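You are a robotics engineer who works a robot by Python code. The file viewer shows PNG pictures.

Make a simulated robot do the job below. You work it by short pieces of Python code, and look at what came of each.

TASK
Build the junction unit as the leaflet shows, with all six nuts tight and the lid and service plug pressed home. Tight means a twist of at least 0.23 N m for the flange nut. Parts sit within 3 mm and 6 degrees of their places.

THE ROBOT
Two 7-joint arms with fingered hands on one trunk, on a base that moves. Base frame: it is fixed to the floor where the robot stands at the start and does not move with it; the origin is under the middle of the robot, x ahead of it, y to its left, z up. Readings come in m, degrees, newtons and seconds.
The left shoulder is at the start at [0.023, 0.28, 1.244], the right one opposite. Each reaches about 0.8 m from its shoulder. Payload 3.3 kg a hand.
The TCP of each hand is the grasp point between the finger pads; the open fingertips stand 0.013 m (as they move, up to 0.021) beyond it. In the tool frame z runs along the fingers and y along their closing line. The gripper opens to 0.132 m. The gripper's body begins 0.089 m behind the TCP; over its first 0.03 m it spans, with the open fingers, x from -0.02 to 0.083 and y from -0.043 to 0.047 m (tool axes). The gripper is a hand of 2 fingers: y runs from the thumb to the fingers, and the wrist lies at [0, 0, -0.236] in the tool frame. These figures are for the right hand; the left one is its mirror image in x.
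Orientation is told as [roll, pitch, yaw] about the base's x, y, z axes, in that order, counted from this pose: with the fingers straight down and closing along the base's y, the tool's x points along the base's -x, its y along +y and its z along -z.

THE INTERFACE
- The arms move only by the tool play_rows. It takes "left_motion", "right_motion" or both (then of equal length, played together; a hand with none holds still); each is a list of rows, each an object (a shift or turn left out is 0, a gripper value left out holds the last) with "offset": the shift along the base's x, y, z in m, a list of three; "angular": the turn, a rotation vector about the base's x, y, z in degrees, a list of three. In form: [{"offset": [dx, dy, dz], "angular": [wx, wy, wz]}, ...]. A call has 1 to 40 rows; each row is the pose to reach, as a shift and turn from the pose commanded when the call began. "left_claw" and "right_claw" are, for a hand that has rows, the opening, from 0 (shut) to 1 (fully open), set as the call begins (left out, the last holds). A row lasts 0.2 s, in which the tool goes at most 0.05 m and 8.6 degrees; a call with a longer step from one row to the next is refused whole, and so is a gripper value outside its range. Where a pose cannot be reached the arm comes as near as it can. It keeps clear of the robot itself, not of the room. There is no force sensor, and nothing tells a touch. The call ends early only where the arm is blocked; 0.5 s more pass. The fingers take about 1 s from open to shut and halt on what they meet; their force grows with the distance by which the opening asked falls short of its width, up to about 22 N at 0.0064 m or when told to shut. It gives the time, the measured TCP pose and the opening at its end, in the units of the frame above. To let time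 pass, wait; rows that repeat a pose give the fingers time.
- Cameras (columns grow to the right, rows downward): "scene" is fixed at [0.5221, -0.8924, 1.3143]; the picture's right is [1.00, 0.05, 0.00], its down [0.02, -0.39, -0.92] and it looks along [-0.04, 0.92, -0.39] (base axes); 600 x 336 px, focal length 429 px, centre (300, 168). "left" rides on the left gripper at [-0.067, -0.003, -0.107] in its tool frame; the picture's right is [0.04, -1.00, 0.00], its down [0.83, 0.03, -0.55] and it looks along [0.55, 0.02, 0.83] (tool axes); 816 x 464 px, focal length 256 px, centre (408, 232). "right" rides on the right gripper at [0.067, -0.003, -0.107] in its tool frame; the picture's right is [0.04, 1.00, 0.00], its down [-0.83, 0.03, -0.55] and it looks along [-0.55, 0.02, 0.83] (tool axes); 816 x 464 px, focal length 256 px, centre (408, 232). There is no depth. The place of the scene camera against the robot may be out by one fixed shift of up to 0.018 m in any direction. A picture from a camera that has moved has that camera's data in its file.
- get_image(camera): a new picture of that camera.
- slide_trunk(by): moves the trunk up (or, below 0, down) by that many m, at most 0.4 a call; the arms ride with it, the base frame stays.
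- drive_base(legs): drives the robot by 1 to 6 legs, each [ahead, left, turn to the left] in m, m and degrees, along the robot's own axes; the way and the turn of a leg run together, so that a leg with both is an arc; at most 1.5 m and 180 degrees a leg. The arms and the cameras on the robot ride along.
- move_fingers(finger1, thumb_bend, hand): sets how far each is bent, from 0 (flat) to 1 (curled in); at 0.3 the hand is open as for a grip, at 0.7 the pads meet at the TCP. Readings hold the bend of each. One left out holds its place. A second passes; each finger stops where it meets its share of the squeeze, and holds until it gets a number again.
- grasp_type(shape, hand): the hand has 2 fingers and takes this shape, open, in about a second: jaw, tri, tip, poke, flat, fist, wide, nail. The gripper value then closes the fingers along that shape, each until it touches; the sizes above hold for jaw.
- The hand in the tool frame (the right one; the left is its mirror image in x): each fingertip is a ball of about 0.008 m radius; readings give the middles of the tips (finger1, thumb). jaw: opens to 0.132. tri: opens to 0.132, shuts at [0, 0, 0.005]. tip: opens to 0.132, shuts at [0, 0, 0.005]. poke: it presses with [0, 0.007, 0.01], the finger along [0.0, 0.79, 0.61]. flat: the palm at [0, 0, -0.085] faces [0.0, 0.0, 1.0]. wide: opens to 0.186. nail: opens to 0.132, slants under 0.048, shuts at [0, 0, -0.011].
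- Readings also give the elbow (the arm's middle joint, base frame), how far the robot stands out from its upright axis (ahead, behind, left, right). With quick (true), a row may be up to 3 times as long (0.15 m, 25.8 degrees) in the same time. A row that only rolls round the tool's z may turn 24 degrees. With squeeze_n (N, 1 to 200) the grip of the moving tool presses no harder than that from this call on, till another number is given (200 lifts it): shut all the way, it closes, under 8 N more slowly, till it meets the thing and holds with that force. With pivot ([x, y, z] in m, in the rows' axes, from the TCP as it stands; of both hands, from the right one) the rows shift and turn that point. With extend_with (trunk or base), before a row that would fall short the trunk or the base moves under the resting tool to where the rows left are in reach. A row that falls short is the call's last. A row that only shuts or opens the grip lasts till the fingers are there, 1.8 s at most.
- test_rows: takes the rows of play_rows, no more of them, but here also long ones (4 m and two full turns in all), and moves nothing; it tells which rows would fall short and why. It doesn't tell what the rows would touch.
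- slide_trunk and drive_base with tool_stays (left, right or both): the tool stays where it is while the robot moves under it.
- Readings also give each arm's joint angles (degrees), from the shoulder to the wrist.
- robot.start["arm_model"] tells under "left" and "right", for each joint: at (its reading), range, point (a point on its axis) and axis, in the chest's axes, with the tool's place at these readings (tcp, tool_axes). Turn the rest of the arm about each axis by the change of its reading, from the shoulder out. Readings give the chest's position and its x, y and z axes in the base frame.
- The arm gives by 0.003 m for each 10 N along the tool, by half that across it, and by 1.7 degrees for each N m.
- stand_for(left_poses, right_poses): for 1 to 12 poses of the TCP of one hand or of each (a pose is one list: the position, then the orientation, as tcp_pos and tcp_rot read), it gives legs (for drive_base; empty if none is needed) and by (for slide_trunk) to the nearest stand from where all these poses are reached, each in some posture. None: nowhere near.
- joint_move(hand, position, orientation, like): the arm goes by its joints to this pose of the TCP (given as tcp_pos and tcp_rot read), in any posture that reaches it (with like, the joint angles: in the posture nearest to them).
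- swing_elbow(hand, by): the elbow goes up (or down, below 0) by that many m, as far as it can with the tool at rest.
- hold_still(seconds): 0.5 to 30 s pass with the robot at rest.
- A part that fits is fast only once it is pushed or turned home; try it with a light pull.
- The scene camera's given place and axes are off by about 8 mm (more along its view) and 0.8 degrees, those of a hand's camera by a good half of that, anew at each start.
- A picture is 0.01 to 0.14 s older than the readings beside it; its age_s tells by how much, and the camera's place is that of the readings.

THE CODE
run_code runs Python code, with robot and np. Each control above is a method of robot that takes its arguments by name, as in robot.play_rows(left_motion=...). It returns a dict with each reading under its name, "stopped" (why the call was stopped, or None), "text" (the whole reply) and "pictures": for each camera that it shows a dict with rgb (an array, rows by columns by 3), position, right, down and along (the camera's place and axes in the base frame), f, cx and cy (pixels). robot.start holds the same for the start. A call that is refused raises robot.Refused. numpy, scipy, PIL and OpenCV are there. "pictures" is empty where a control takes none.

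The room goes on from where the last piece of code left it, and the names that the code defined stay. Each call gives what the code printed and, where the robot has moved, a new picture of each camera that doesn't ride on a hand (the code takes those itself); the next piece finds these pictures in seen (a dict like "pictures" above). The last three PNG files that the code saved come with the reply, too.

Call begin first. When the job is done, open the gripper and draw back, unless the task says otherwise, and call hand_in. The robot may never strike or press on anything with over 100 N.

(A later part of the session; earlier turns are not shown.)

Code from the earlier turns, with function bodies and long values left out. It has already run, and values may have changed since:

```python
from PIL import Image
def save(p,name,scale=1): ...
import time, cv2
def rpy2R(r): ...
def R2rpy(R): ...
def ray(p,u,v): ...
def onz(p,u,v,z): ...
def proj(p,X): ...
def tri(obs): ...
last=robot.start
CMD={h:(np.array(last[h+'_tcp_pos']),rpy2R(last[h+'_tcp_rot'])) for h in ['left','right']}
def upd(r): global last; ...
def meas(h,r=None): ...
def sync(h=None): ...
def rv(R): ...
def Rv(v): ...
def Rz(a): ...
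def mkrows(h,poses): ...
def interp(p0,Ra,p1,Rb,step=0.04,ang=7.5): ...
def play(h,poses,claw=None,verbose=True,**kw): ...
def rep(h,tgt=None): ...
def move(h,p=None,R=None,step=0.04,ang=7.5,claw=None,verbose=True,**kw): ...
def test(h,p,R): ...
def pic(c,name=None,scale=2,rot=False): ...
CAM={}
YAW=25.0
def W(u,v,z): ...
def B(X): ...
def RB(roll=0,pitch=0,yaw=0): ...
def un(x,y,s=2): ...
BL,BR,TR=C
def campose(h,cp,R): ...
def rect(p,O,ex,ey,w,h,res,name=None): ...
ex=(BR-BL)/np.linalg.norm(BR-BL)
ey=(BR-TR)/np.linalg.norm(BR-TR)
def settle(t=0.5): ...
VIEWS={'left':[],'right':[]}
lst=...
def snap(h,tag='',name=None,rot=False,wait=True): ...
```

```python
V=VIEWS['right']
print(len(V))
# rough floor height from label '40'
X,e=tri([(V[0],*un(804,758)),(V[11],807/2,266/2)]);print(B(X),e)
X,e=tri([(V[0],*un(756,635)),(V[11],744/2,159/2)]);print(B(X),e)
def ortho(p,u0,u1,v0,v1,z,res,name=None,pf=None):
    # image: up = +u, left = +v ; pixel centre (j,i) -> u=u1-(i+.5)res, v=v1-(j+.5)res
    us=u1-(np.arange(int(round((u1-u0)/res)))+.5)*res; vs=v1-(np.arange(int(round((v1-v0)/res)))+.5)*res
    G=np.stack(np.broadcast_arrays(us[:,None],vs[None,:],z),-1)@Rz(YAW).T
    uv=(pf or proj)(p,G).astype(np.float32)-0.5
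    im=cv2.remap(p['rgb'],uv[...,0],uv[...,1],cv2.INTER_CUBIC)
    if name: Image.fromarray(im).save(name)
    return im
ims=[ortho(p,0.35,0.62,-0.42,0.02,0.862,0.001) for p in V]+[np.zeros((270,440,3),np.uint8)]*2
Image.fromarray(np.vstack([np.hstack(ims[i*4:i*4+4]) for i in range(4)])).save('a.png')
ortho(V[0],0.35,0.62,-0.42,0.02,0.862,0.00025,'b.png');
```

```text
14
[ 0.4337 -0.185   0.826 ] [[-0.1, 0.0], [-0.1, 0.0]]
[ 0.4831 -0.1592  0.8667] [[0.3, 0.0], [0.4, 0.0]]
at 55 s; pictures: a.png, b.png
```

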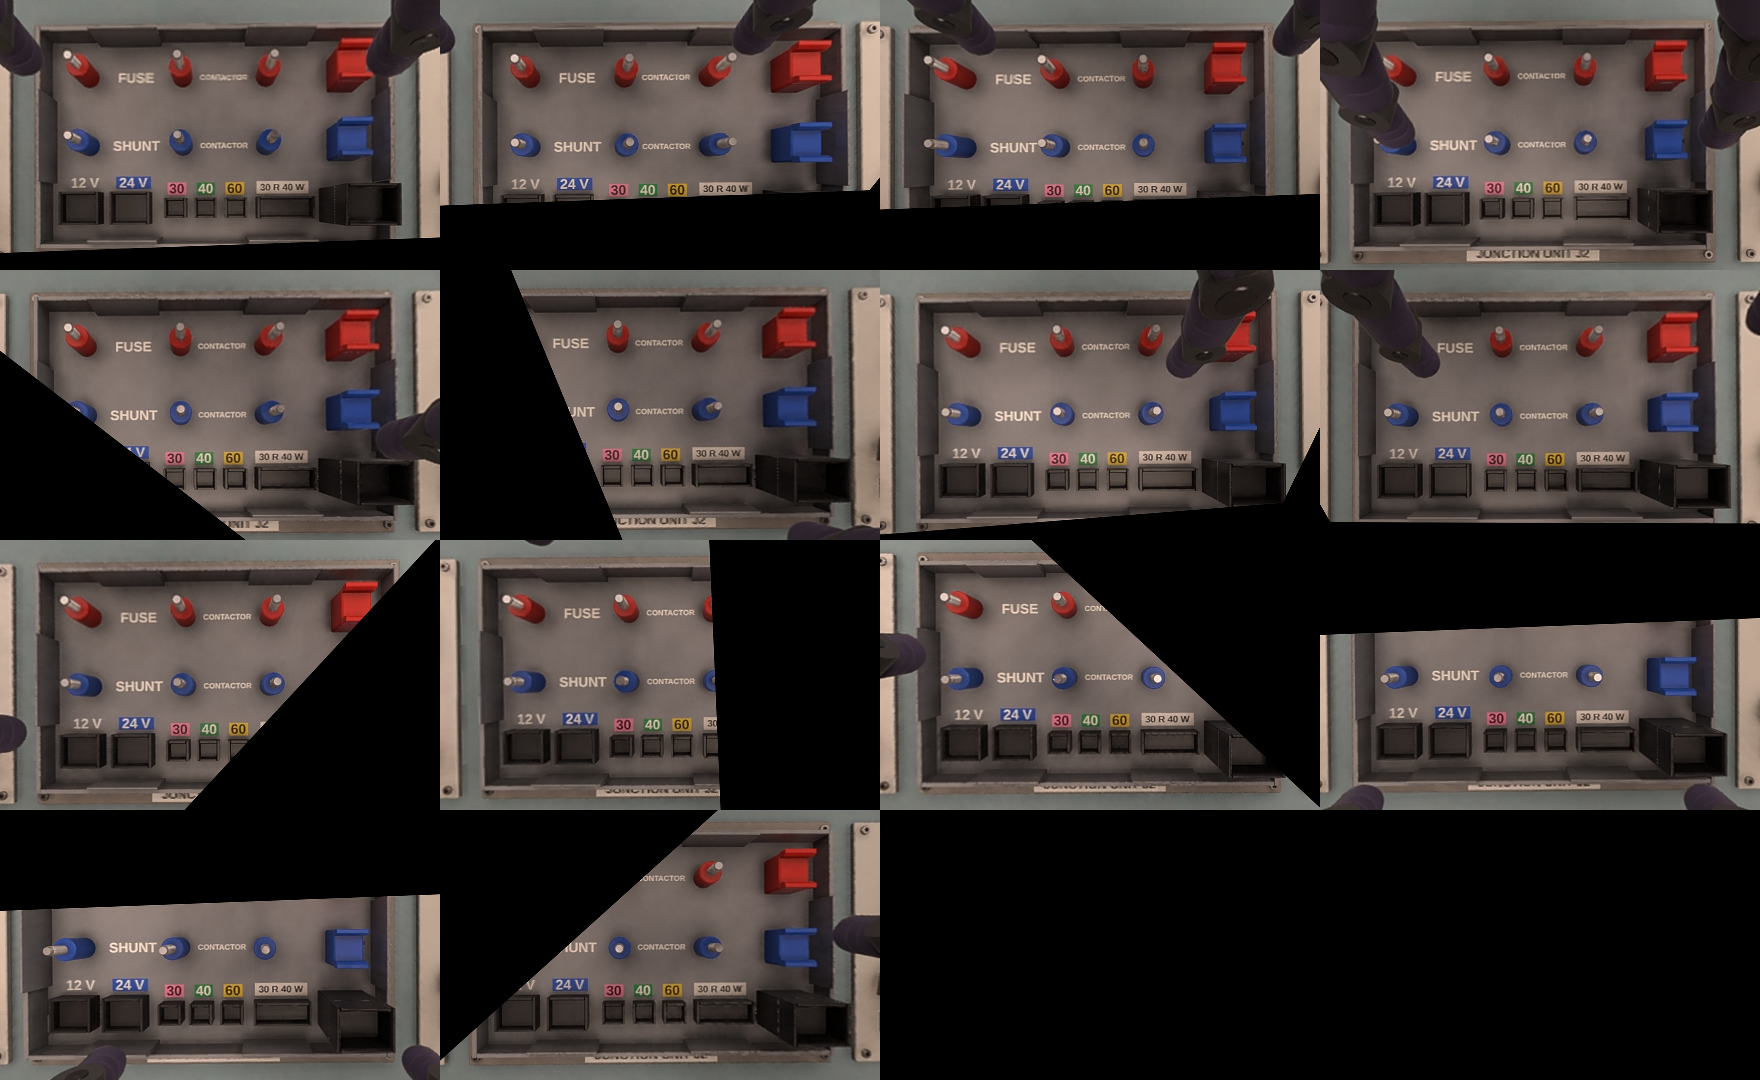

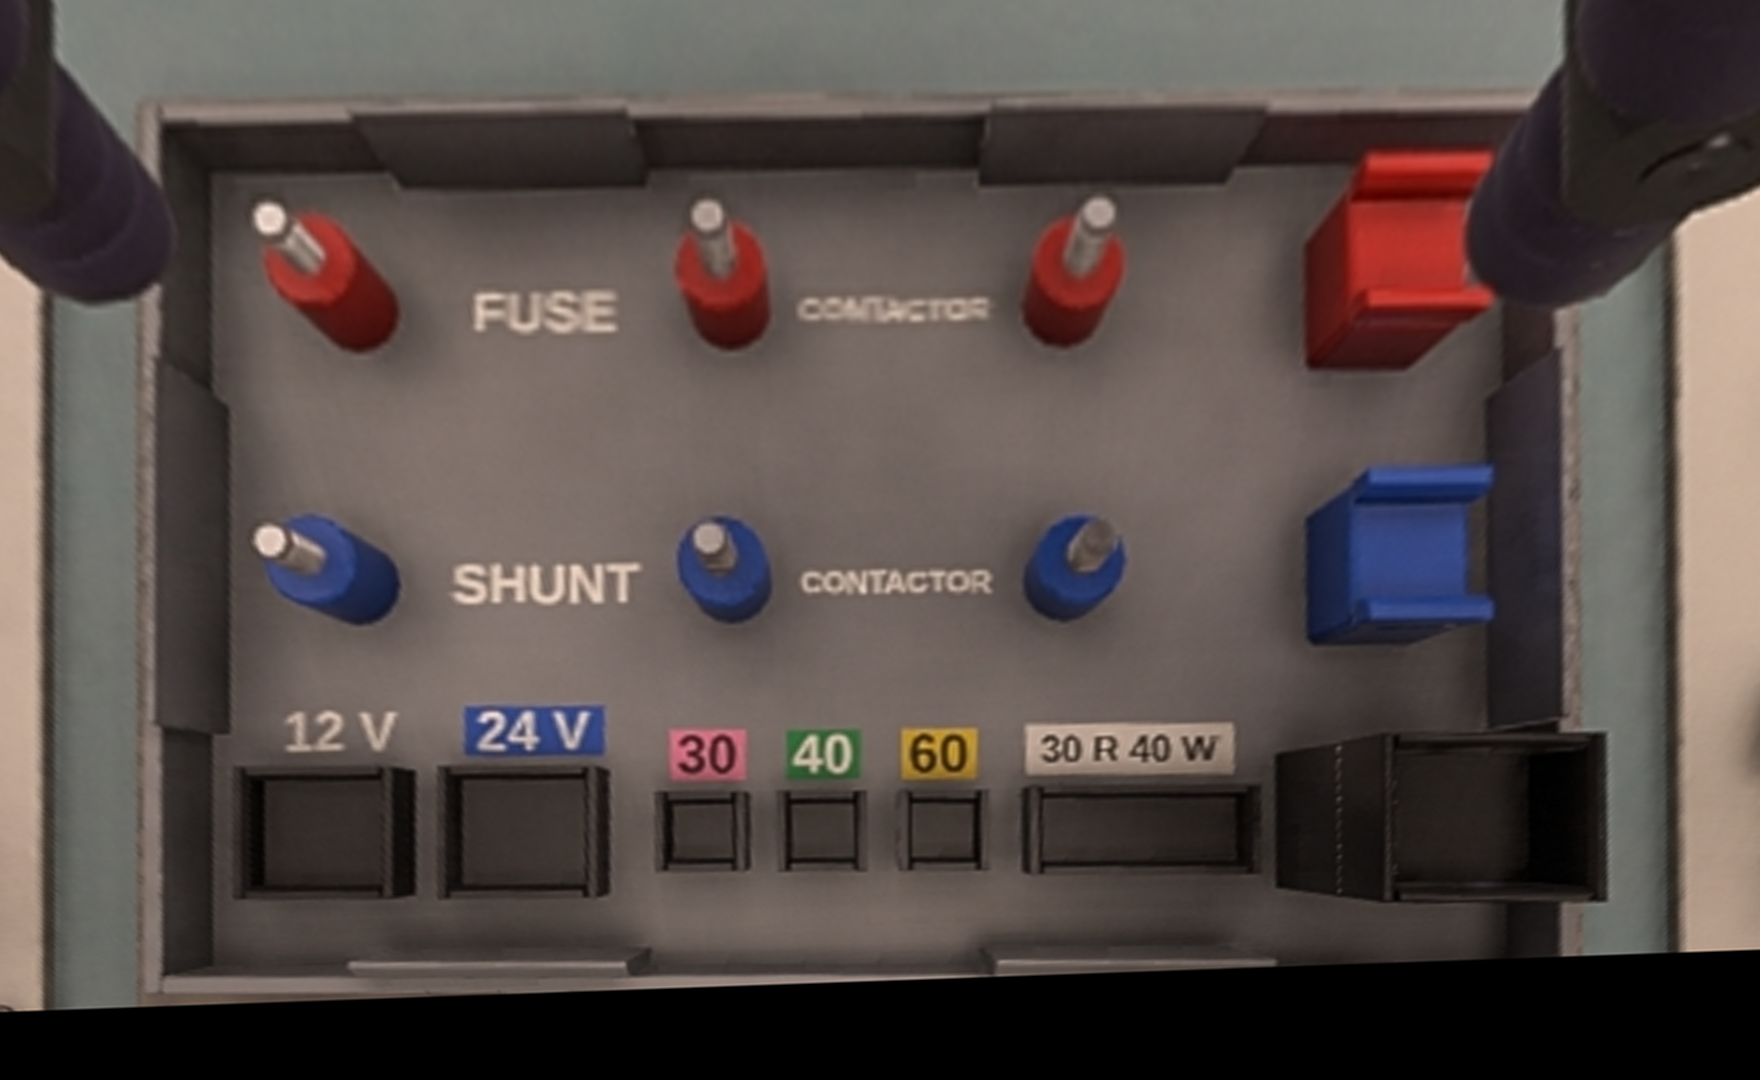

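```python
from scipy.optimize import least_squares
def camM(p):
    M=np.array([p['right'],p['down'],p['along']]).T
    U,_,Vt=np.linalg.svd(M); return U@Vt
def mkcam(p,pos,M,f=None):
    q=dict(p); q['position']=pos; q['right'],q['down'],q['along']=M[:,0],M[:,1],M[:,2]
    if f: q['f']=f
    return q
def patch(p,c,hu,hv,res):
    return ortho(p,c[0]-hu,c[0]+hu,c[1]-hv,c[1]+hv,c[2],res)
def gray(im): return cv2.cvtColor(im,cv2.COLOR_RGB2GRAY).astype(np.float32)
def subpix(s,i,j):
    def f(a,b,c):
        d=a-2*b+c
        return 0 if abs(d)<1e-9 else 0.5*(a-c)/d
    if 0<i<s.shape[0]-1 and 0<j<s.shape[1]-1: return i+f(s[i-1,j],s[i,j],s[i+1,j]),j+f(s[i,j-1],s[i,j],s[i,j+1])
    return None
def match(p,c,T,search,res=0.00025):
    hu=T.shape[0]*res/2;hv=T.shape[1]*res/2
    I=gray(patch(p,c,hu+search,hv+search,res))
    s=cv2.matchTemplate(I,T,cv2.TM_CCOEFF_NORMED)
    i,j=np.unravel_index(np.argmax(s),s.shape); sp=subpix(s,i,j)
    if sp is None: return None,0
    X=np.array([c[0]+search-sp[0]*res,c[1]+search-sp[1]*res,c[2]])
    uv=proj(p,W(*X))
    # whole patch in the picture?
    for a in(-1,1):
        for b in (-1,1):
            w=proj(p,W(X[0]+a*hu,X[1]+b*hv,X[2]))
            if not(1<w[0]<815 and 1<w[1]<463): return None,0
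    return uv,s[i,j]
LM={}
for n_,(x,y,hx,hy) in {'FUSE':(545,312,84,32),'CON1':(893,309,104,24),'SHUNT':(546,583,100,32),'CON2':(897,581,104,24),'12V':(341,728,68,28),'24V':(534,728,80,28),'30':(707,752,48,32),'40':(823,752,48,32),'60':(939,752,48,32),'R':(1130,746,112,32)}.items():
    c=np.array([0.62-y*0.00025,0.02-x*0.00025,0.862])
    LM[n_]={'X':c,'T':gray(patch(V[0],c,hy*0.00025,hx*0.00025,0.00025))}
def observe(views,search,thr=0.75):
    O=[]
    for k,p in enumerate(views):
        for n_,l in LM.items():
            uv,s=match(p,l['X'],l['T'],search)
            if uv is not None and s>thr: O.append((k,n_,uv,s))
    return O
O=observe(V,0.01)
print(len(O),[sum(o[0]==k for o in O) for k in range(len(V))])
def BA(views,O,hand_of=None,sp=0.0005,sr=0.12,spx=0.15,fitf=False,verbose=True):
    names=sorted({o[1] for o in O}); ni={n:i for i,n in enumerate(names)}
    hands=sorted({p['hand'] for p in views}); hi={h:i for i,h in enumerate(hands)}
    Ms=[camM(p) for p in views]; nv=len(views); nh=len(hands)
    ok=np.array([o[0] for o in O]); ol=np.array([ni[o[1]] for o in O]); ouv=np.array([o[2] for o in O])
    def unpack(x):
        he=x[:nh*7].reshape(nh,7); dv=x[nh*7:nh*7+nv*6].reshape(nv,6); X=x[nh*7+nv*6:].reshape(-1,3); return he,dv,X
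    def cams(he,dv):
        out=[]
        for k,p in enumerate(views):
            e=he[hi[p['hand']]]
            M=Rv(dv[k,3:])@Ms[k]@Rv(e[3:6]); pos=p['position']+Ms[k]@e[:3]/1000+dv[k,:3]/1000
            out.append((pos,M,p['f']+e[6]))
        return out
    def res(x):
        he,dv,X=unpack(x); cs=cams(he,dv)
        P=np.array([c[0] for c in cs])[ok]; M=np.array([c[1] for c in cs])[ok]; f=np.array([c[2] for c in cs])[ok]
        d=np.einsum('nji,nj->ni',M,(X[ol]/1000)@Rz(YAW).T-P)
        uv=np.array([408,232])+f[:,None]*d[:,:2]/d[:,2:]
        return np.concatenate([((uv-ouv)/spx).ravel(),(dv[:,:3]/1000/sp).ravel(),(dv[:,3:]/sr).ravel(),(he[:,:3]/5).ravel(),(he[:,3:6]/0.6).ravel(),he[:,6]/(2 if fitf else 0.01)])
    x0=np.concatenate([np.zeros(nh*7+nv*6),np.array([LM[n]['X'] for n in names]).ravel()*1000])
    s=least_squares(res,x0,loss='soft_l1',f_scale=2.5)
    he,dv,X=unpack(s.x); r=res(s.x)[:len(O)*2]*spx
    cov=np.linalg.inv(s.jac.T@s.jac)
    if verbose:
        print('he',hands,he,'sd',np.sqrt(np.diag(cov))[:nh*7]); print('px rms',np.sqrt(np.mean(r**2)),'max',np.abs(r).max()); print('dv sd',dv.std(0))
    cs=cams(he,dv)
    return dict(he={h:he[hi[h]] for h in hands},dv=dv,X={n:X[ni[n]]/1000 for n in names},cams=[mkcam(p,*c) for p,c in zip(views,cs)],r=r.reshape(-1,2))
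ba=BA(V,O)
for n_,X in ba['X'].items(): print(n_,X)
print(ba['dv'])
```

```text
114 [10, 7, 10, 10, 8, 7, 10, 10, 9, 9, 9, 1, 8, 6]
he ['right'] [[-1.4846  1.2644  7.7535 -0.267   0.0613  0.4205  0.    ]] sd [0.2896 0.7278 1.1264 0.0799 0.135  0.2086 0.01  ]
px rms 0.025668216100013384 max 0.11715835851347833
dv sd [0.2892 0.3068 0.4459 0.0637 0.0515 0.0454]
12V [ 0.4441 -0.0705  0.8681]
24V [ 0.4439 -0.1169  0.868 ]
30 [ 0.4379 -0.1584  0.868 ]
40 [ 0.4378 -0.1862  0.8681]
60 [ 0.4376 -0.214   0.8682]
CON1 [ 0.5439 -0.2036  0.8682]
CON2 [ 0.4786 -0.2042  0.8682]
FUSE [ 0.5439 -0.1198  0.868 ]
R [ 0.4388 -0.2596  0.8684]
SHUNT [ 0.4787 -0.1199  0.868 ]
[[ 0.0102 -0.1406  0.6017  0.0024 -0.0059  0.0555]
 [ 0.1728 -0.5171 -0.1756 -0.097  -0.0069  0.0346]
 [-0.0975 -0.1526  0.8242  0.0021 -0.0469  0.0351]
 [ 0.2795 -0.0984  0.2918  0.0093 -0.0299  0.0582]
 [-0.123   0.2874 -0.4586  0.0687  0.0552 -0.0302]
 [-0.3866 -0.285  -0.1604 -0.035   0.0868 -0.0752]
 [-0.2918  0.4584  0.8338  0.1092  0.0455 -0.0232]
 [-0.1469  0.1862 -0.401   0.0207  0.0269  0.0182]
 [ 0.4653 -0.0922 -0.656  -0.0471 -0.0752 -0.0405]
 [-0.2367  0.5067  0.0767  0.0841  0.0444 -0.077 ]
 [-0.3324  0.3352 -0.1179  0.0575  0.058   0.019 ]
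 [-0.017  -0.4572 -0.1521 -0.1228 -0.0099  0.0414]
 [ 0.6138 -0.0424 -0.0443  0.0454 -0.0855 -0.0548]
 [ 0.1498  0.0209 -0.2505 -0.0006 -0.047  -0.0004]]
at 55 s; pictures: none, as the robot has not moved
```

```python
for n_,X in ba['X'].items(): LM[n_]['X']=X
C=ba['cams']
def opix(u1,v1,res,x,y,z): return np.array([u1-y*res,v1-x*res,z])
# stud tops rough from two views
st={}
for n_,a in {'R1':(586,490),'R2':(769,495),'R3':(933,501),'B1':(540,625),'B2':(756,633),'B3':(947,639)}.items():
    st[n_]=a
X,e=tri([(C[0],*un(756,633)),(C[11],744/2,159/2)]);print(B(X),e)
zt=0.903
ims=[ortho(C[k],0.45,0.57,-0.28,-0.04,zt,0.0003) for k in [0,1,2,3,6,8,10,12]]
Image.fromarray(np.vstack([np.hstack(ims[i*2:i*2+2]) for i in range(4)])).save('a.png')
```

```text
[ 0.479  -0.165   0.9041] [[0.5, 0.0], [0.7, -0.0]]
at 55 s; pictures: a.png
```

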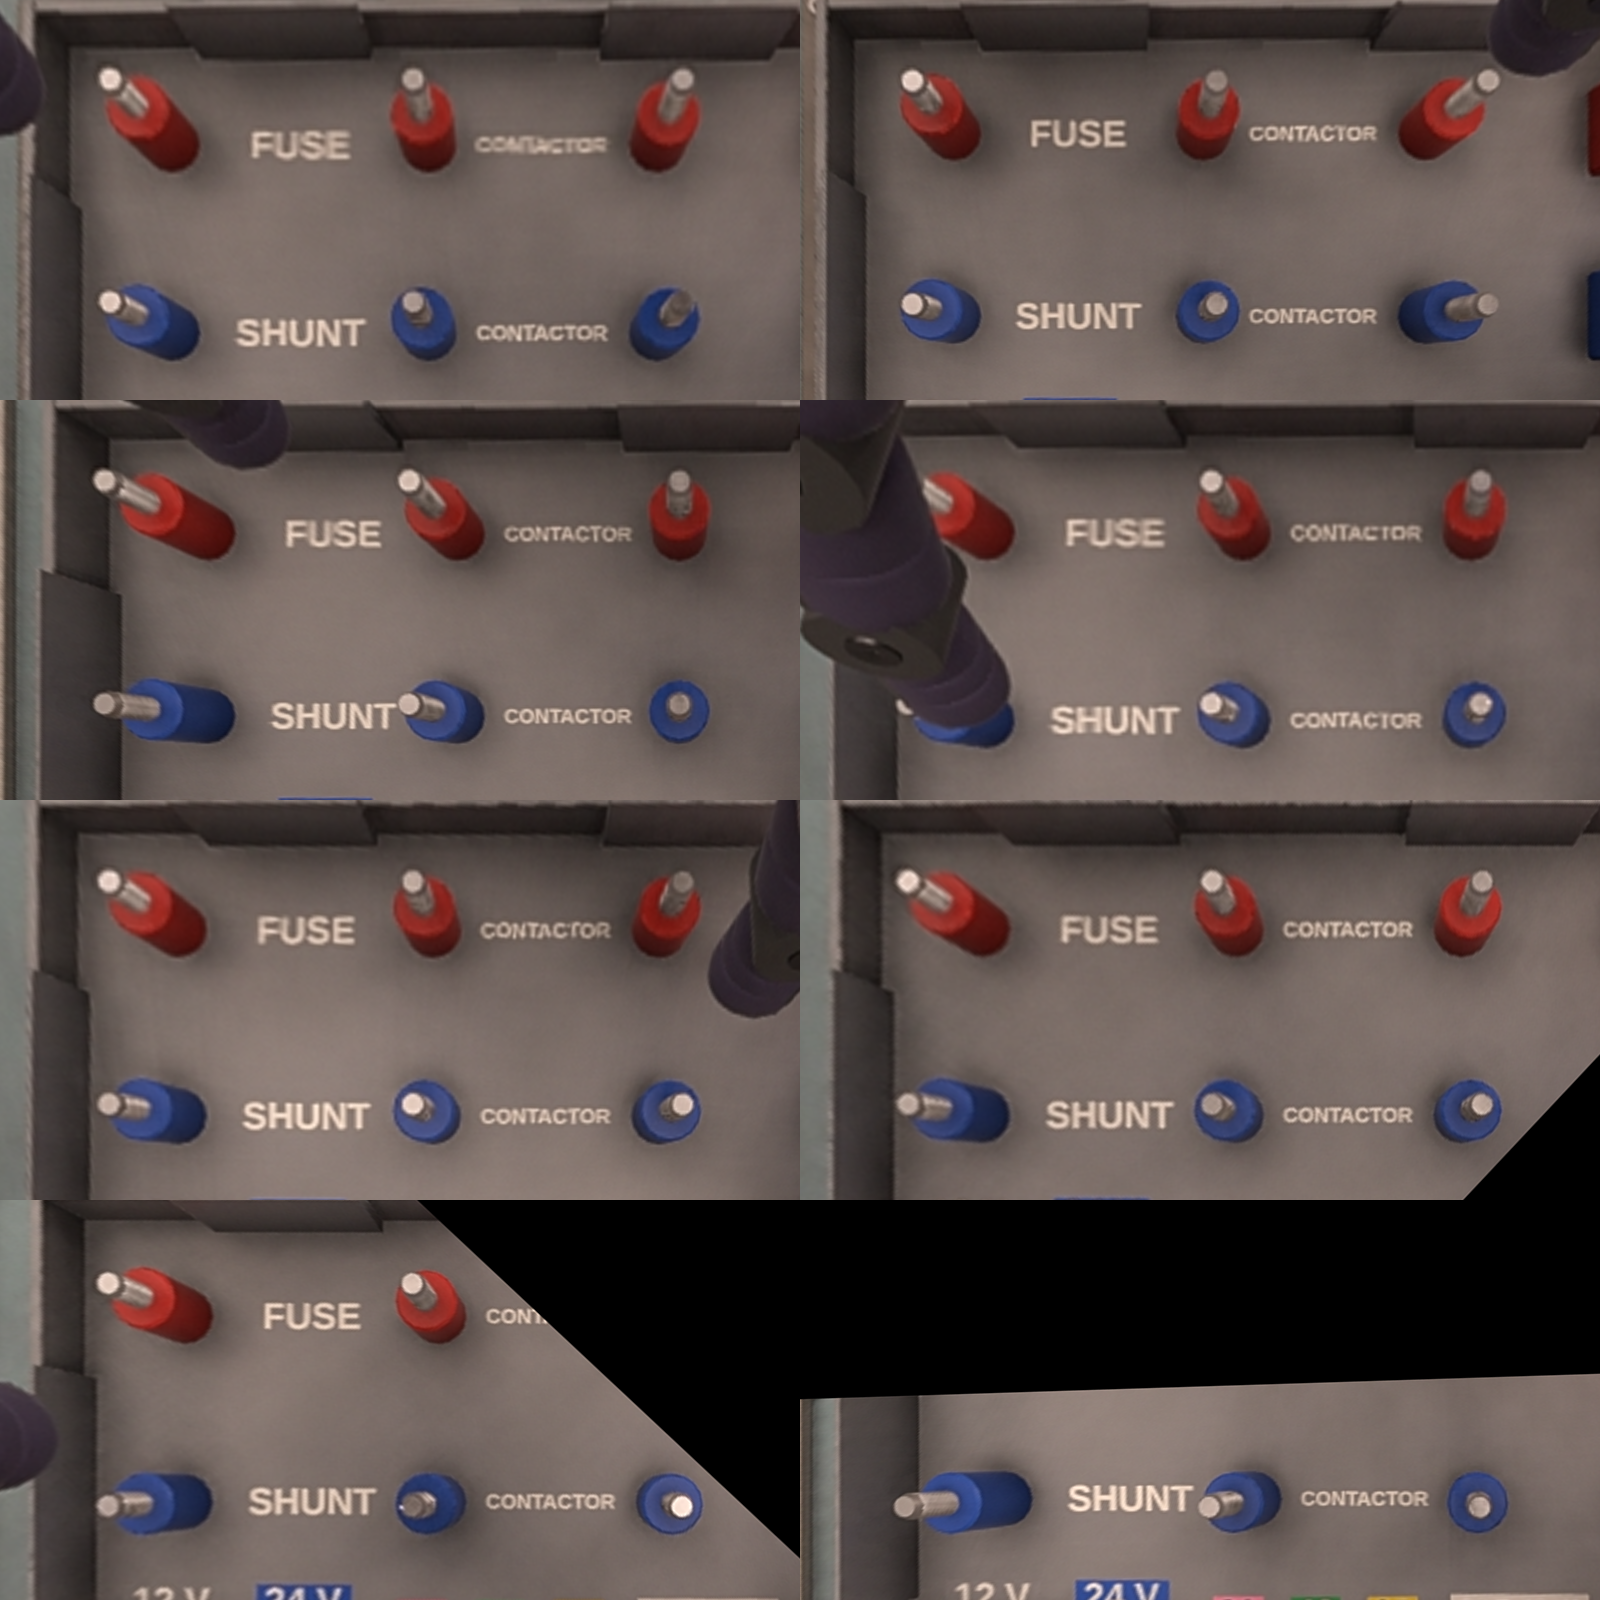

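```python
RY=Rz(YAW)
EU=np.array([1.,0,0]);EV=np.array([0,1.,0])
def gpatch(p,c,e1,e2,n1,n2,res):
    a=((n1-1)/2-np.arange(n1))*res; b=((n2-1)/2-np.arange(n2))*res
    G=(c[None,None]+a[:,None,None]*e1+b[None,:,None]*e2)@RY.T
    uv=proj(p,G).astype(np.float32)-0.5
    return cv2.remap(p['rgb'],uv[...,0],uv[...,1],cv2.INTER_CUBIC)
def infront(p,X): return (W(*X)-p['position'])@p['along']>0.02
def matchL(p,l,search):
    res=l.get('res',0.00025); e1=l.get('e1',EU); e2=l.get('e2',EV); c=l['X']; T=l['T']
    if not infront(p,c): return None,0
    d=W(*c)-p['position']; dist=np.linalg.norm(d)
    if abs(B(d/dist)@np.cross(e1,e2))<0.45 or dist>0.55: return None,0
    ns=int(search/res)
    w=proj(p,W(*c))
    if not(-30<w[0]<850 and -30<w[1]<500): return None,0
    I=gray(gpatch(p,c,e1,e2,T.shape[0]+2*ns,T.shape[1]+2*ns,res))
    s=cv2.matchTemplate(I,T,cv2.TM_CCOEFF_NORMED)
    i,j=np.unravel_index(np.argmax(s),s.shape); sp=subpix(s,i,j)
    if sp is None: return None,0
    X=c+(ns-sp[0])*res*e1+(ns-sp[1])*res*e2
    for a in(-1,1):
        for b in (-1,1):
            w=proj(p,W(*(X+a*e1*T.shape[0]*res/2+b*e2*T.shape[1]*res/2)))
            if not(1<w[0]<815 and 1<w[1]<463): return None,0
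    return proj(p,W(*X)),s[i,j]
def observe(views,search,thr=0.8,names=None):
    O=[]
    for k,p in enumerate(views):
        for n_,l in LM.items():
            if names is not None and n_ not in names: continue
            uv,s=matchL(p,l,search)
            if uv is not None and s>l.get('thr',thr): O.append((k,n_,uv,s))
    return O
def addLM(name,p,c,h1,h2,e1=EU,e2=EV,res=0.00025,**kw):
    c=np.array(c,float)
    LM[name]=dict(X=c,e1=e1,e2=e2,res=res,T=gray(gpatch(p,c,e1,e2,int(2*h1/res),int(2*h2/res),res)),**kw)
# refresh floor templates from the sharpest views
for n_ in list(LM):
    T=LM[n_]['T']; k=2 if n_ in('CON1','CON2') else 1 if n_ in ('FUSE','SHUNT') else 0
    addLM(n_,C[k],LM[n_]['X'],T.shape[0]*0.000125,T.shape[1]*0.000125)
# leaflet
e1=-B(ey); e2=-B(ex); 
Image.fromarray(gpatch(C[0],B((BL+TR)/2),e1,e2,600,840,0.0005)).save('b.png')
HE={'right':ba['he']['right'],'left':np.zeros(7)}
def corr(p):
    M=camM(p); e=HE[p['hand']]
    return mkcam(p,p['position']+M@e[:3]/1000,M@Rv(e[3:6]))
# park right, bring left
move('right',W(0.45,-0.36,1.06),RB(0,0,90))
settle(); sync('left')
for u,v,z,ro,pi,ya in [(0.42,0.14,1.03,0,0,0),(0.50,0.16,1.0,0,0,0),(0.46,0.15,1.0,0,0,90),(0.48,0.15,1.0,0,0,180),(0.58,0.15,1.03,0,0,180)]:
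    r=move('left',W(u,v,z),RB(ro,pi,ya),verbose=False)
    if r['stopped']: break
    q=snap('left','cal'); rep('left')
Image.fromarray(VIEWS['left'][3]['rgb']).resize((1632,928),Image.LANCZOS).rotate(180).save('a.png')
Image.fromarray(VIEWS['left'][4]['rgb']).resize((1632,928),Image.LANCZOS).rotate(180).save('c.png')
```

```text
right t 59.4 pos [ 0.5598 -0.1387  1.0607] rpy [0.3, -0.2, 115.0] err mm [-0.2 -2.6  0.7] deg [0.1 0.4 0. ] open 0.1319 J [137.8, 43.1, -127.9, 115.9, -73.0, 28.1, -24.5]
left t 62.1 pos [0.3222 0.3028 1.0296] rpy [-0.3, 0.0, 25.1] err mm [ 0.7 -1.6 -0.4] deg [-0.3 -0.1  0.1] open 0.1317 J [130.9, 21.0, -118.8, 123.3, -58.7, 24.0, -79.9]
left t 64.2 pos [0.385  0.3568 0.998 ] rpy [0.0, -0.1, 25.3] err mm [-0.5  0.5 -2. ] deg [ 0.  -0.1  0.3] open 0.1317 J [123.7, 18.6, -126.8, 103.1, -58.6, 24.4, -98.3]
left t 67.5 pos [0.3523 0.3311 0.9992] rpy [0.1, -0.3, 115.3] err mm [-1.2  0.7 -0.8] deg [0.2 0.2 0.3] open 0.1317 J [119.3, 22.8, -114.5, 112.4, -68.5, 19.2, -1.8]
left t 70.8 pos [0.3708 0.3396 0.9988] rpy [-0.3, -0.3, -154.7] err mm [-0.8  0.8 -1.2] deg [0.1 0.4 0.3] open 0.1317 J [117.8, 21.5, -114.5, 106.2, -69.9, 20.2, 83.3]
left t 72.6 pos [0.4602 0.3817 1.0298] rpy [0.0, 0.0, -154.8] err mm [-2.1  0.6 -0.2] deg [ 0.  -0.   0.2] open 0.1317 J [117.4, 8.4, -123.0, 69.0, -72.5, 34.4, 58.7]
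at 73 s; pictures: scene, b.png, a.png, c.png
```

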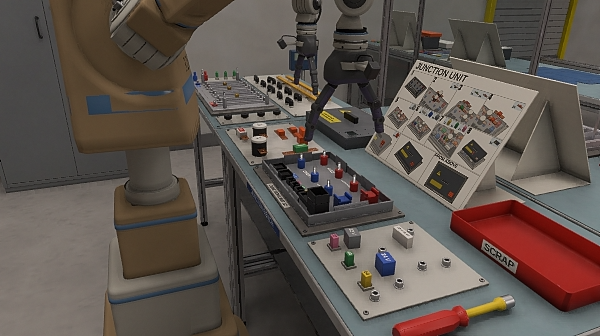

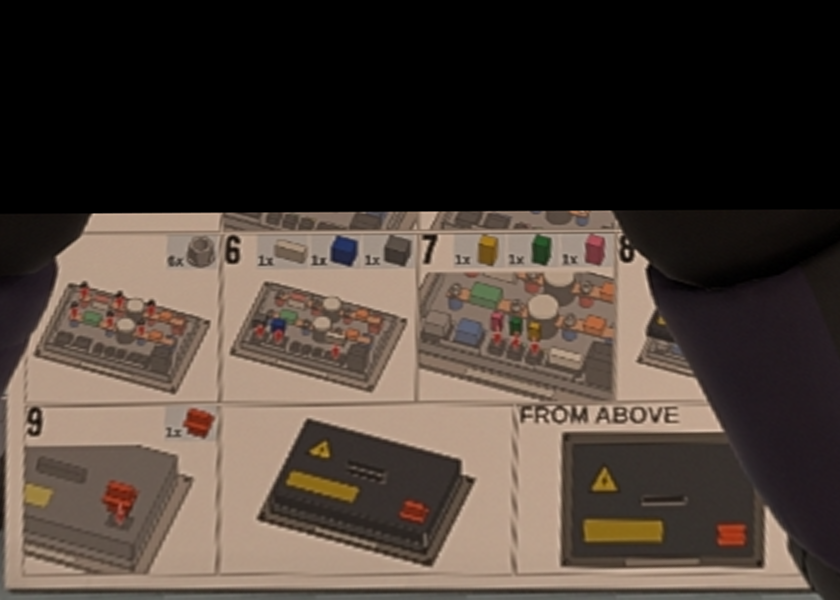

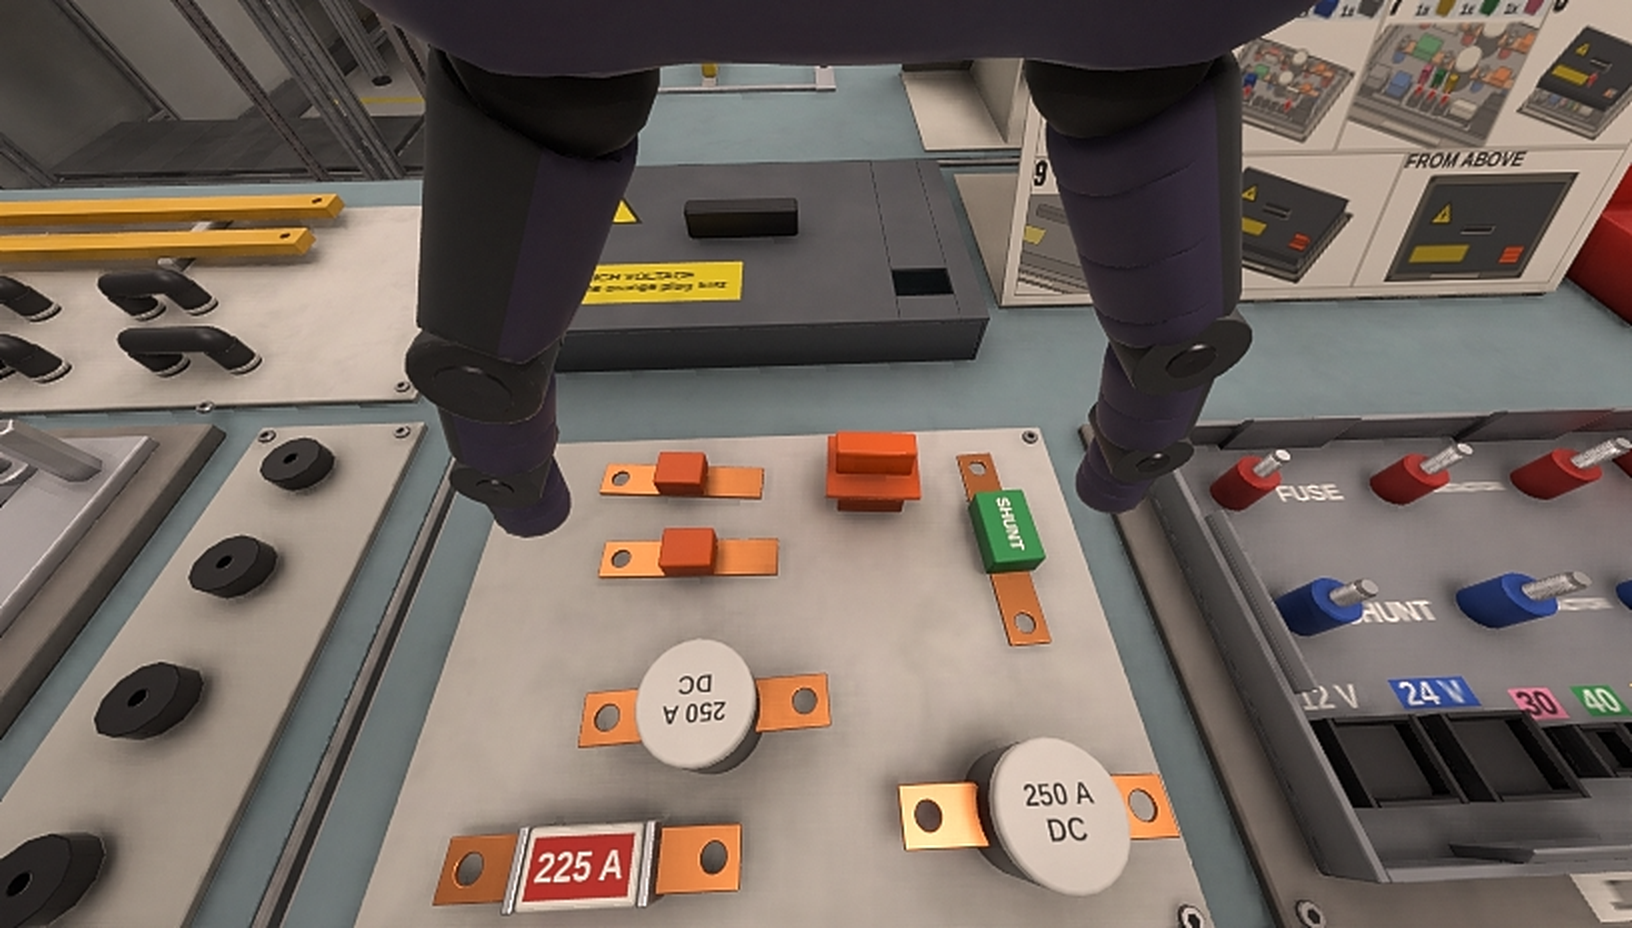

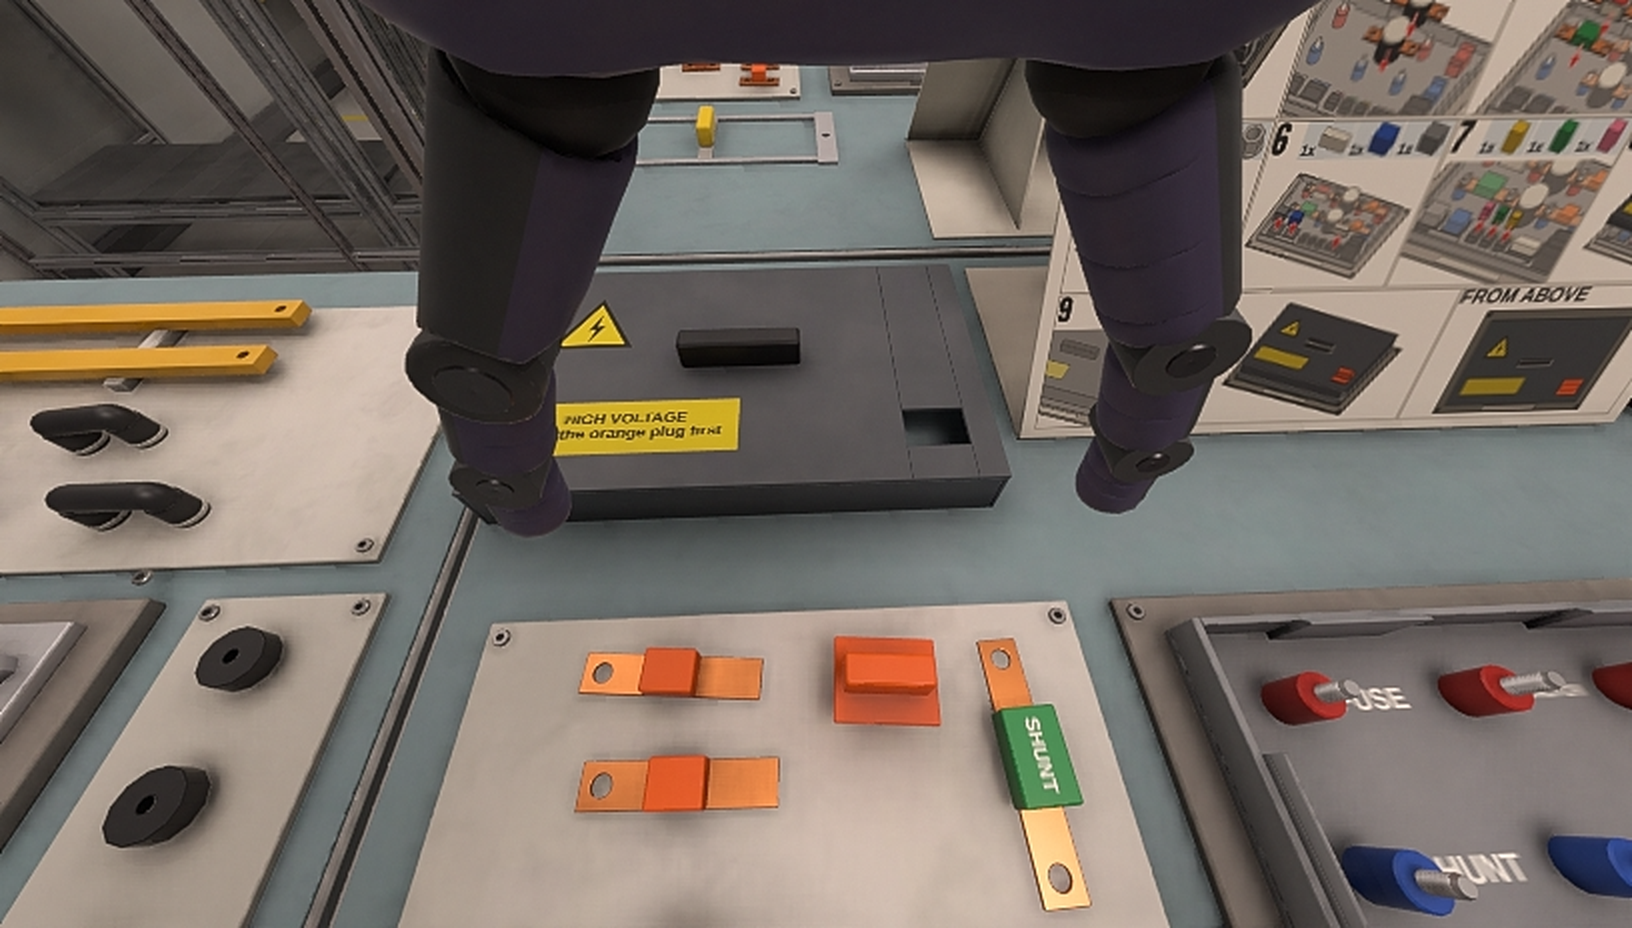

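```python
move('left',W(0.50,0.15,1.04),RB(0,0,180))
def drive(legs,**kw):
    r=upd(robot.drive_base(legs=legs,**kw)); settle(); sync()
    print('drive',r['stopped'],'base',B([*last['robot x, y, heading'][:2],0])[:2],last['robot x, y, heading'][2])
drive([[0,-0.25,0]])
lst=[(0.50,-0.10,1.02,0,0,180),(0.50,-0.20,1.0,0,0,180),(0.52,-0.25,0.98,0,0,180),(0.52,-0.14,0.98,0,0,180),(0.47,-0.18,1.0,0,-20,180),(0.50,-0.18,1.0,0,0,220),(0.48,-0.15,1.0,0,0,250),
(0.50,-0.17,1.0,15,-10,180),(0.50,-0.2,1.0,-15,-10,180),(0.50,-0.20,1.0,0,0,135),(0.47,-0.22,1.0,0,0,90),(0.46,-0.2,1.0,0,0,45),(0.46,-0.19,1.0,0,0,0),(0.47,-0.10,0.98,0,0,0),(0.47,-0.17,1.0,0,0,-30),(0.47,-0.17,1.0,0,-15,0)]
for u,v,z,ro,pi,ya in lst:
    r=move('left',W(u,v,z),RB(ro,pi,ya),verbose=False)
    if r['stopped']: break
    q=snap('left','cal'); rep('left')
Image.fromarray(VIEWS['left'][6]['rgb']).resize((1632,928),Image.LANCZOS).rotate(180).save('a.png')
```

```text
left t 73.8 pos [0.388  0.3489 1.039 ] rpy [-0.1, 0.0, -154.7] err mm [-1.8  1.6 -1. ] deg [0.1 0.  0.3] open 0.1317 J [123.7, 19.6, -116.6, 99.9, -70.2, 27.6, 78.5]
drive None base [ 0.0994 -0.292 ] 24.8
left t 77.8 pos [0.4957 0.1237 1.0192] rpy [-0.1, -0.1, -154.8] err mm [ 0.3  3.  -0.8] deg [0.  0.1 0.2] open 0.1317 J [121.2, 20.5, -117.7, 100.0, -69.1, 24.9, 77.6]
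left t 79.5 pos [0.5395 0.0344 0.9997] rpy [-0.1, -0.1, -154.8] err mm [ 1.8  4.4 -0.3] deg [0.  0.1 0.2] open 0.1317 J [115.4, 3.5, -113.5, 87.9, -69.0, 25.1, 84.5]
left t 80.9 pos [ 0.5788 -0.0056  0.9787] rpy [-0.2, -0.1, -154.8] err mm [ 1.9  1.2 -1.3] deg [0.1 0.2 0.2] open 0.1317 J [112.1, -8.9, -118.1, 71.3, -66.4, 29.6, 81.6]
left t 82.3 pos [0.5292 0.093  0.9801] rpy [0.1, 0.1, -154.8] err mm [-1.2  0.1  0.1] deg [-0.  -0.1  0.2] open 0.1317 J [114.9, 11.6, -119.3, 91.0, -65.2, 22.8, 78.9]
left t 83.9 pos [0.5019 0.0355 0.9997] rpy [0.1, -19.8, -154.8] err mm [-0.1  0.  -0.3] deg [-0.  -0.2  0.2] open 0.1317 J [113.4, -1.4, -122.6, 71.5, -73.3, 50.3, 68.5]
left t 86.3 pos [0.5282 0.0504 0.9982] rpy [0.2, -0.2, -114.9] err mm [-1.   2.2 -1.8] deg [-0.3 -0.1  0.1] open 0.1317 J [115.3, 7.5, -113.4, 91.6, -69.1, 23.6, 123.9]
left t 88.1 pos [0.4991 0.0701 0.9993] rpy [0.1, 0.1, -85.1] err mm [ 0.7  3.2 -0.7] deg [ 0.1 -0.1 -0.1] open 0.1317 J [116.1, 14.6, -112.2, 101.9, -69.8, 20.4, 156.5]
left t 91.0 pos [0.5244 0.0598 1.0016] rpy [15.3, -10.0, -154.9] err mm [-0.6  2.6  1.6] deg [-0.3 -0.1  0.2] open 0.1317 J [115.5, 18.3, -120.4, 89.5, -54.0, 37.1, 78.4]
left t 92.7 pos [0.536  0.036  0.9993] rpy [-9.4, -9.9, -155.0] err mm [-1.7  6.  -0.7] deg [-5.  -2.4  1. ] open 0.1317 J [118.8, -14.3, -133.7, 67.7, -65.7, 51.3, 75.0]
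left t 95.0 pos [0.5356 0.0375 0.9998] rpy [5.1, 0.0, 160.0] err mm [-2.1  7.5 -0.2] deg [-4.8  1.7  0. ] open 0.1317 J [121.4, 4.1, -125.7, 89.9, -52.5, 34.2, 42.7]
left t 97.0 pos [0.5158 0.0057 0.9992] rpy [5.6, -0.1, 115.3] err mm [-3.1  6.5 -0.8] deg [-2.3  5.1  0.3] open 0.1317 J [125.7, -3.1, -129.2, 92.7, -46.4, 38.2, 7.3]
left t 99.2 pos [0.5012 0.0214 0.999 ] rpy [5.4, 0.1, 70.0] err mm [-0.2  8.3 -1. ] deg [ 1.8  5.1 -0. ] open 0.1317 J [128.1, -3.2, -130.2, 98.0, -47.0, 35.9, -35.8]
left t 101.3 pos [0.4951 0.0304 0.9994] rpy [5.5, 0.2, 25.3] err mm [-2.1  8.2 -0.6] deg [4.9 2.5 0.3] open 0.1317 J [130.0, -3.2, -130.2, 102.4, -47.3, 31.4, -77.9]
left t 103.3 pos [0.4678 0.1144 0.9789] rpy [5.5, 0.2, 25.4] err mm [-0.4  6.4 -1.1] deg [4.9 2.5 0.4] open 0.1317 J [123.1, 14.2, -128.0, 108.4, -59.0, 21.1, -90.9]
left t 105.8 pos [0.4957 0.0531 0.9981] rpy [5.3, 0.3, -4.7] err mm [-2.1  8.5 -1.9] deg [ 5.3 -0.1  0.3] open 0.1317 J [126.0, 4.0, -124.5, 105.0, -56.6, 24.4, -112.5]
left t 107.8 pos [0.4954 0.0529 0.9995] rpy [5.2, -14.9, 25.0] err mm [-2.4  8.3 -0.5] deg [4.5 2.2 1.3] open 0.1317 J [126.0, 4.3, -119.1, 117.1, -61.9, 7.8, -70.9]
at 108 s; pictures: scene, a.png
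```

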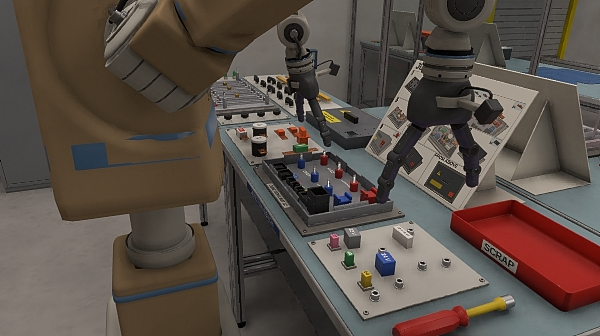

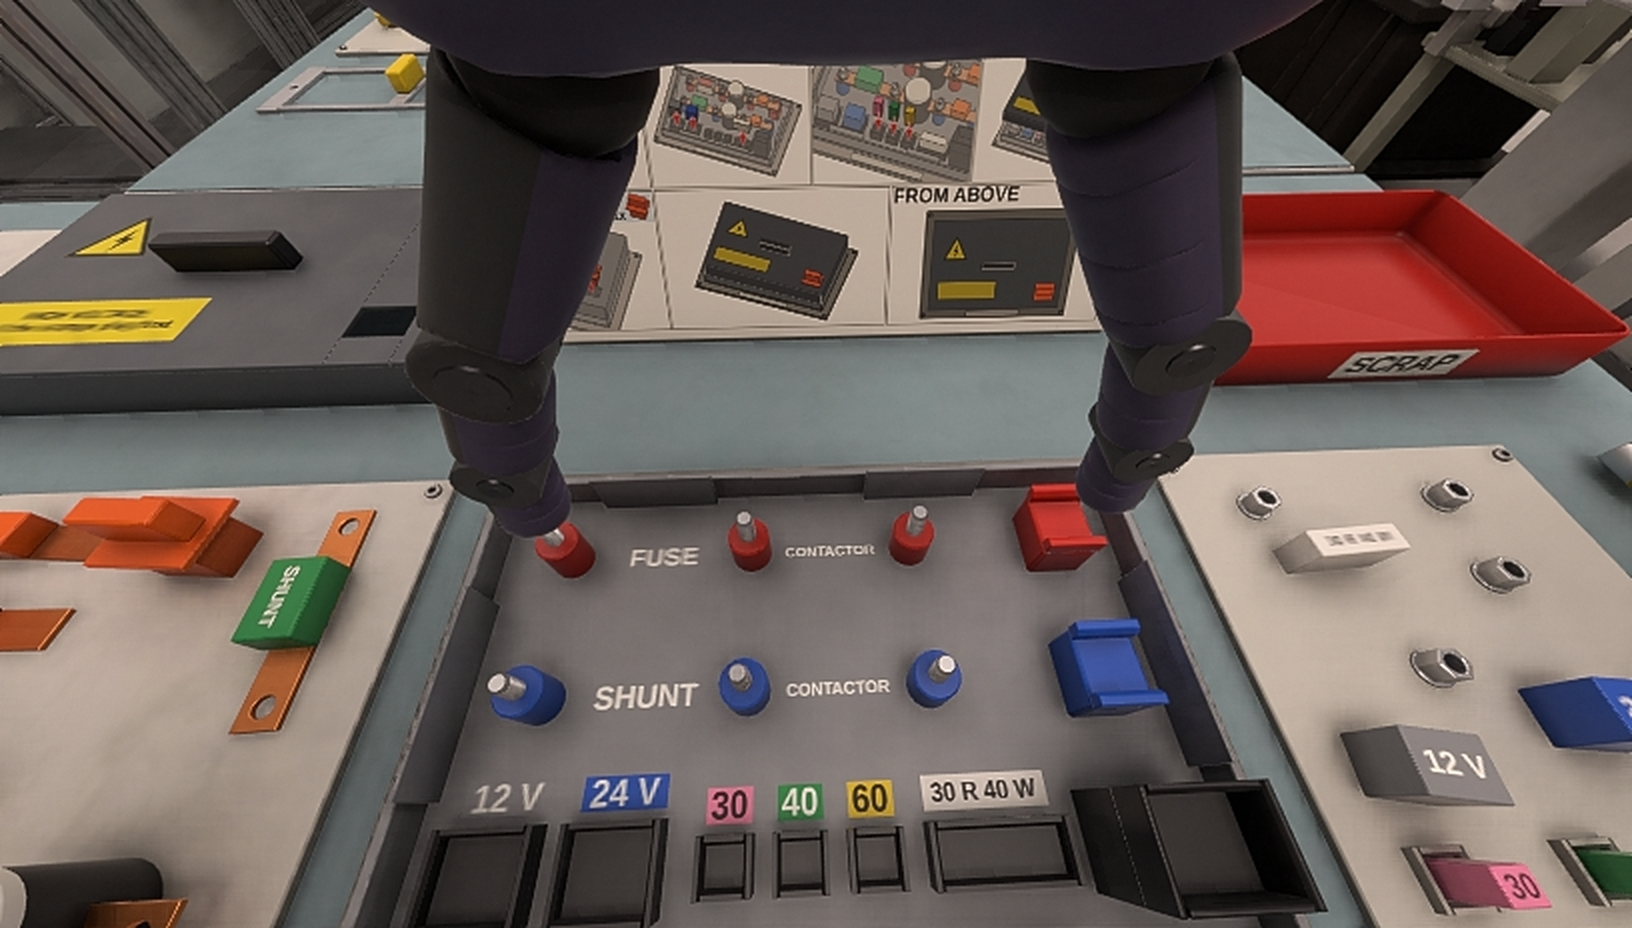

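```python
sync()
# leaflet landmarks from C[0]
Lc=B((BL+TR)/2)
for n_,(x,y,hx,hy) in {'Lf1':(322,450,22,20),'Lf2':(413,512,24,20),'Lf3':(600,415,84,12),'Lf4':(604,480,22,20),'Lf5':(732,535,22,18),'Lf6':(198,422,24,20),'Lf7':(120,498,26,26),'Lf8':(345,250,60,16),'Lf9':(540,250,70,16)}.items():
    c=Lc+(299.5-y)*0.0005*e1+(419.5-x)*0.0005*e2
    addLM(n_,C[0],c,hy*0.0005,hx*0.0005,e1,e2,res=0.0005)
# studs
yy,xx=np.mgrid[:32,:32]; rr=np.hypot(yy-15.5,xx-15.5)*0.25
disc=cv2.GaussianBlur((rr<2.9).astype(np.float32),(0,0),1.5)
for n_,(u,v) in {'R1':(0.544,-0.075),'R2':(0.544,-0.1645),'R3':(0.544,-0.2445),'B1':(0.479,-0.075),'B2':(0.479,-0.1645),'B3':(0.479,-0.2445)}.items():
    LM[n_]=dict(X=np.array([u,v,0.907]),T=disc,thr=0.85,stud=True)
Vall=VIEWS['right']+VIEWS['left']
cur=C+[corr(p) for p in VIEWS['left']]
nonstud=[n for n in LM if not LM[n].get('stud')]
O=observe(cur,0.01,names=nonstud)
print([sum(o[0]==k for o in O) for k in range(len(Vall))])
t0=time.time();ba=BA(Vall,O);print(time.time()-t0)
for n_,X in ba['X'].items(): LM[n_]['X']=X
O=observe(ba['cams'],0.003)
print([sum(o[0]==k for o in O) for k in range(len(Vall))])
ba=BA(Vall,O,sp=0.0007,sr=0.1,spx=0.1)
for n_,X in ba['X'].items():
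    idx=[i for i,o in enumerate(O) if o[1]==n_]
    print(n_,X,len(idx),np.sqrt(np.mean(ba['r'][idx]**2)).round(3))
```

```text
[19, 11, 16, 11, 13, 10, 14, 16, 13, 11, 9, 8, 8, 6, 0, 0, 0, 5, 0, 14, 15, 15, 15, 11, 16, 11, 15, 13, 14, 9, 9, 10, 9, 9, 9]
he ['left', 'right'] [[ 2.957   1.2548 -2.9067 -0.2815 -0.1227  0.1155 -0.    ]
 [-1.4393  0.8242  8.1946 -0.2752  0.0794  0.4329 -0.0002]] sd [0.1966 0.4745 0.7235 0.045  0.0594 0.0818 0.01   0.1931 0.4718 0.7243 0.0473 0.0624 0.0844 0.01  ]
px rms 0.030078982376532667 max 0.17608710221162482
dv sd [0.4522 0.3644 0.4441 0.0638 0.0526 0.0385]
13.555084705352783
[24, 17, 22, 16, 17, 14, 20, 21, 19, 14, 13, 11, 11, 8, 5, 2, 7, 7, 2, 20, 20, 21, 21, 17, 22, 17, 20, 19, 18, 12, 12, 15, 14, 13, 14]
he ['left', 'right'] [[ 3.0154  1.1956 -3.0776 -0.2791 -0.1232  0.1323 -0.0002]
 [-1.3246  0.8057  8.1517 -0.2631  0.0471  0.4432 -0.0001]] sd [0.1924 0.5443 0.8635 0.0273 0.0406 0.0568 0.01   0.2135 0.5498 0.868  0.0306 0.0443 0.0606 0.01  ]
px rms 0.03321860399353481 max 0.20719914176345355
dv sd [0.5637 0.4816 0.6069 0.0512 0.0499 0.0453]
12V [ 0.4439 -0.0688  0.8653] 26 0.019
24V [ 0.4437 -0.1157  0.8652] 30 0.024
30 [ 0.4376 -0.1576  0.8652] 33 0.018
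40 [ 0.4375 -0.1857  0.8652] 30 0.019
60 [ 0.4373 -0.2138  0.8652] 30 0.019
B1 [ 0.4785 -0.0739  0.9049] 22 0.059
B2 [ 0.4784 -0.1639  0.905 ] 24 0.053
B3 [ 0.4783 -0.2439  0.905 ] 26 0.057
CON1 [ 0.5447 -0.2033  0.8653] 24 0.028
CON2 [ 0.4787 -0.2039  0.8653] 30 0.015
FUSE [ 0.5446 -0.1187  0.8653] 26 0.016
Lf1 [ 0.7504 -0.1551  0.9174] 18 0.022
Lf2 [ 0.7341 -0.2019  0.8899] 19 0.032
Lf3 [ 0.758  -0.2967  0.9326] 7 0.017
Lf4 [ 0.7415 -0.299   0.904 ] 14 0.028
Lf5 [ 0.7268 -0.364   0.8798] 12 0.033
Lf6 [ 0.758  -0.0915  0.9299] 12 0.04
Lf7 [ 0.739  -0.0518  0.8963] 11 0.027
Lf8 [ 0.8013 -0.1662  1.006 ] 3 0.016
Lf9 [ 0.8001 -0.2658  1.0057] 2 0.005
R [ 0.4385 -0.2599  0.8652] 24 0.029
R1 [ 0.5445 -0.0739  0.9049] 22 0.033
R2 [ 0.5444 -0.164   0.9049] 28 0.043
R3 [ 0.5443 -0.244   0.905 ] 25 0.056
SHUNT [ 0.4788 -0.1188  0.8653] 27 0.014
at 108 s; pictures: none, as the robot has not moved
```

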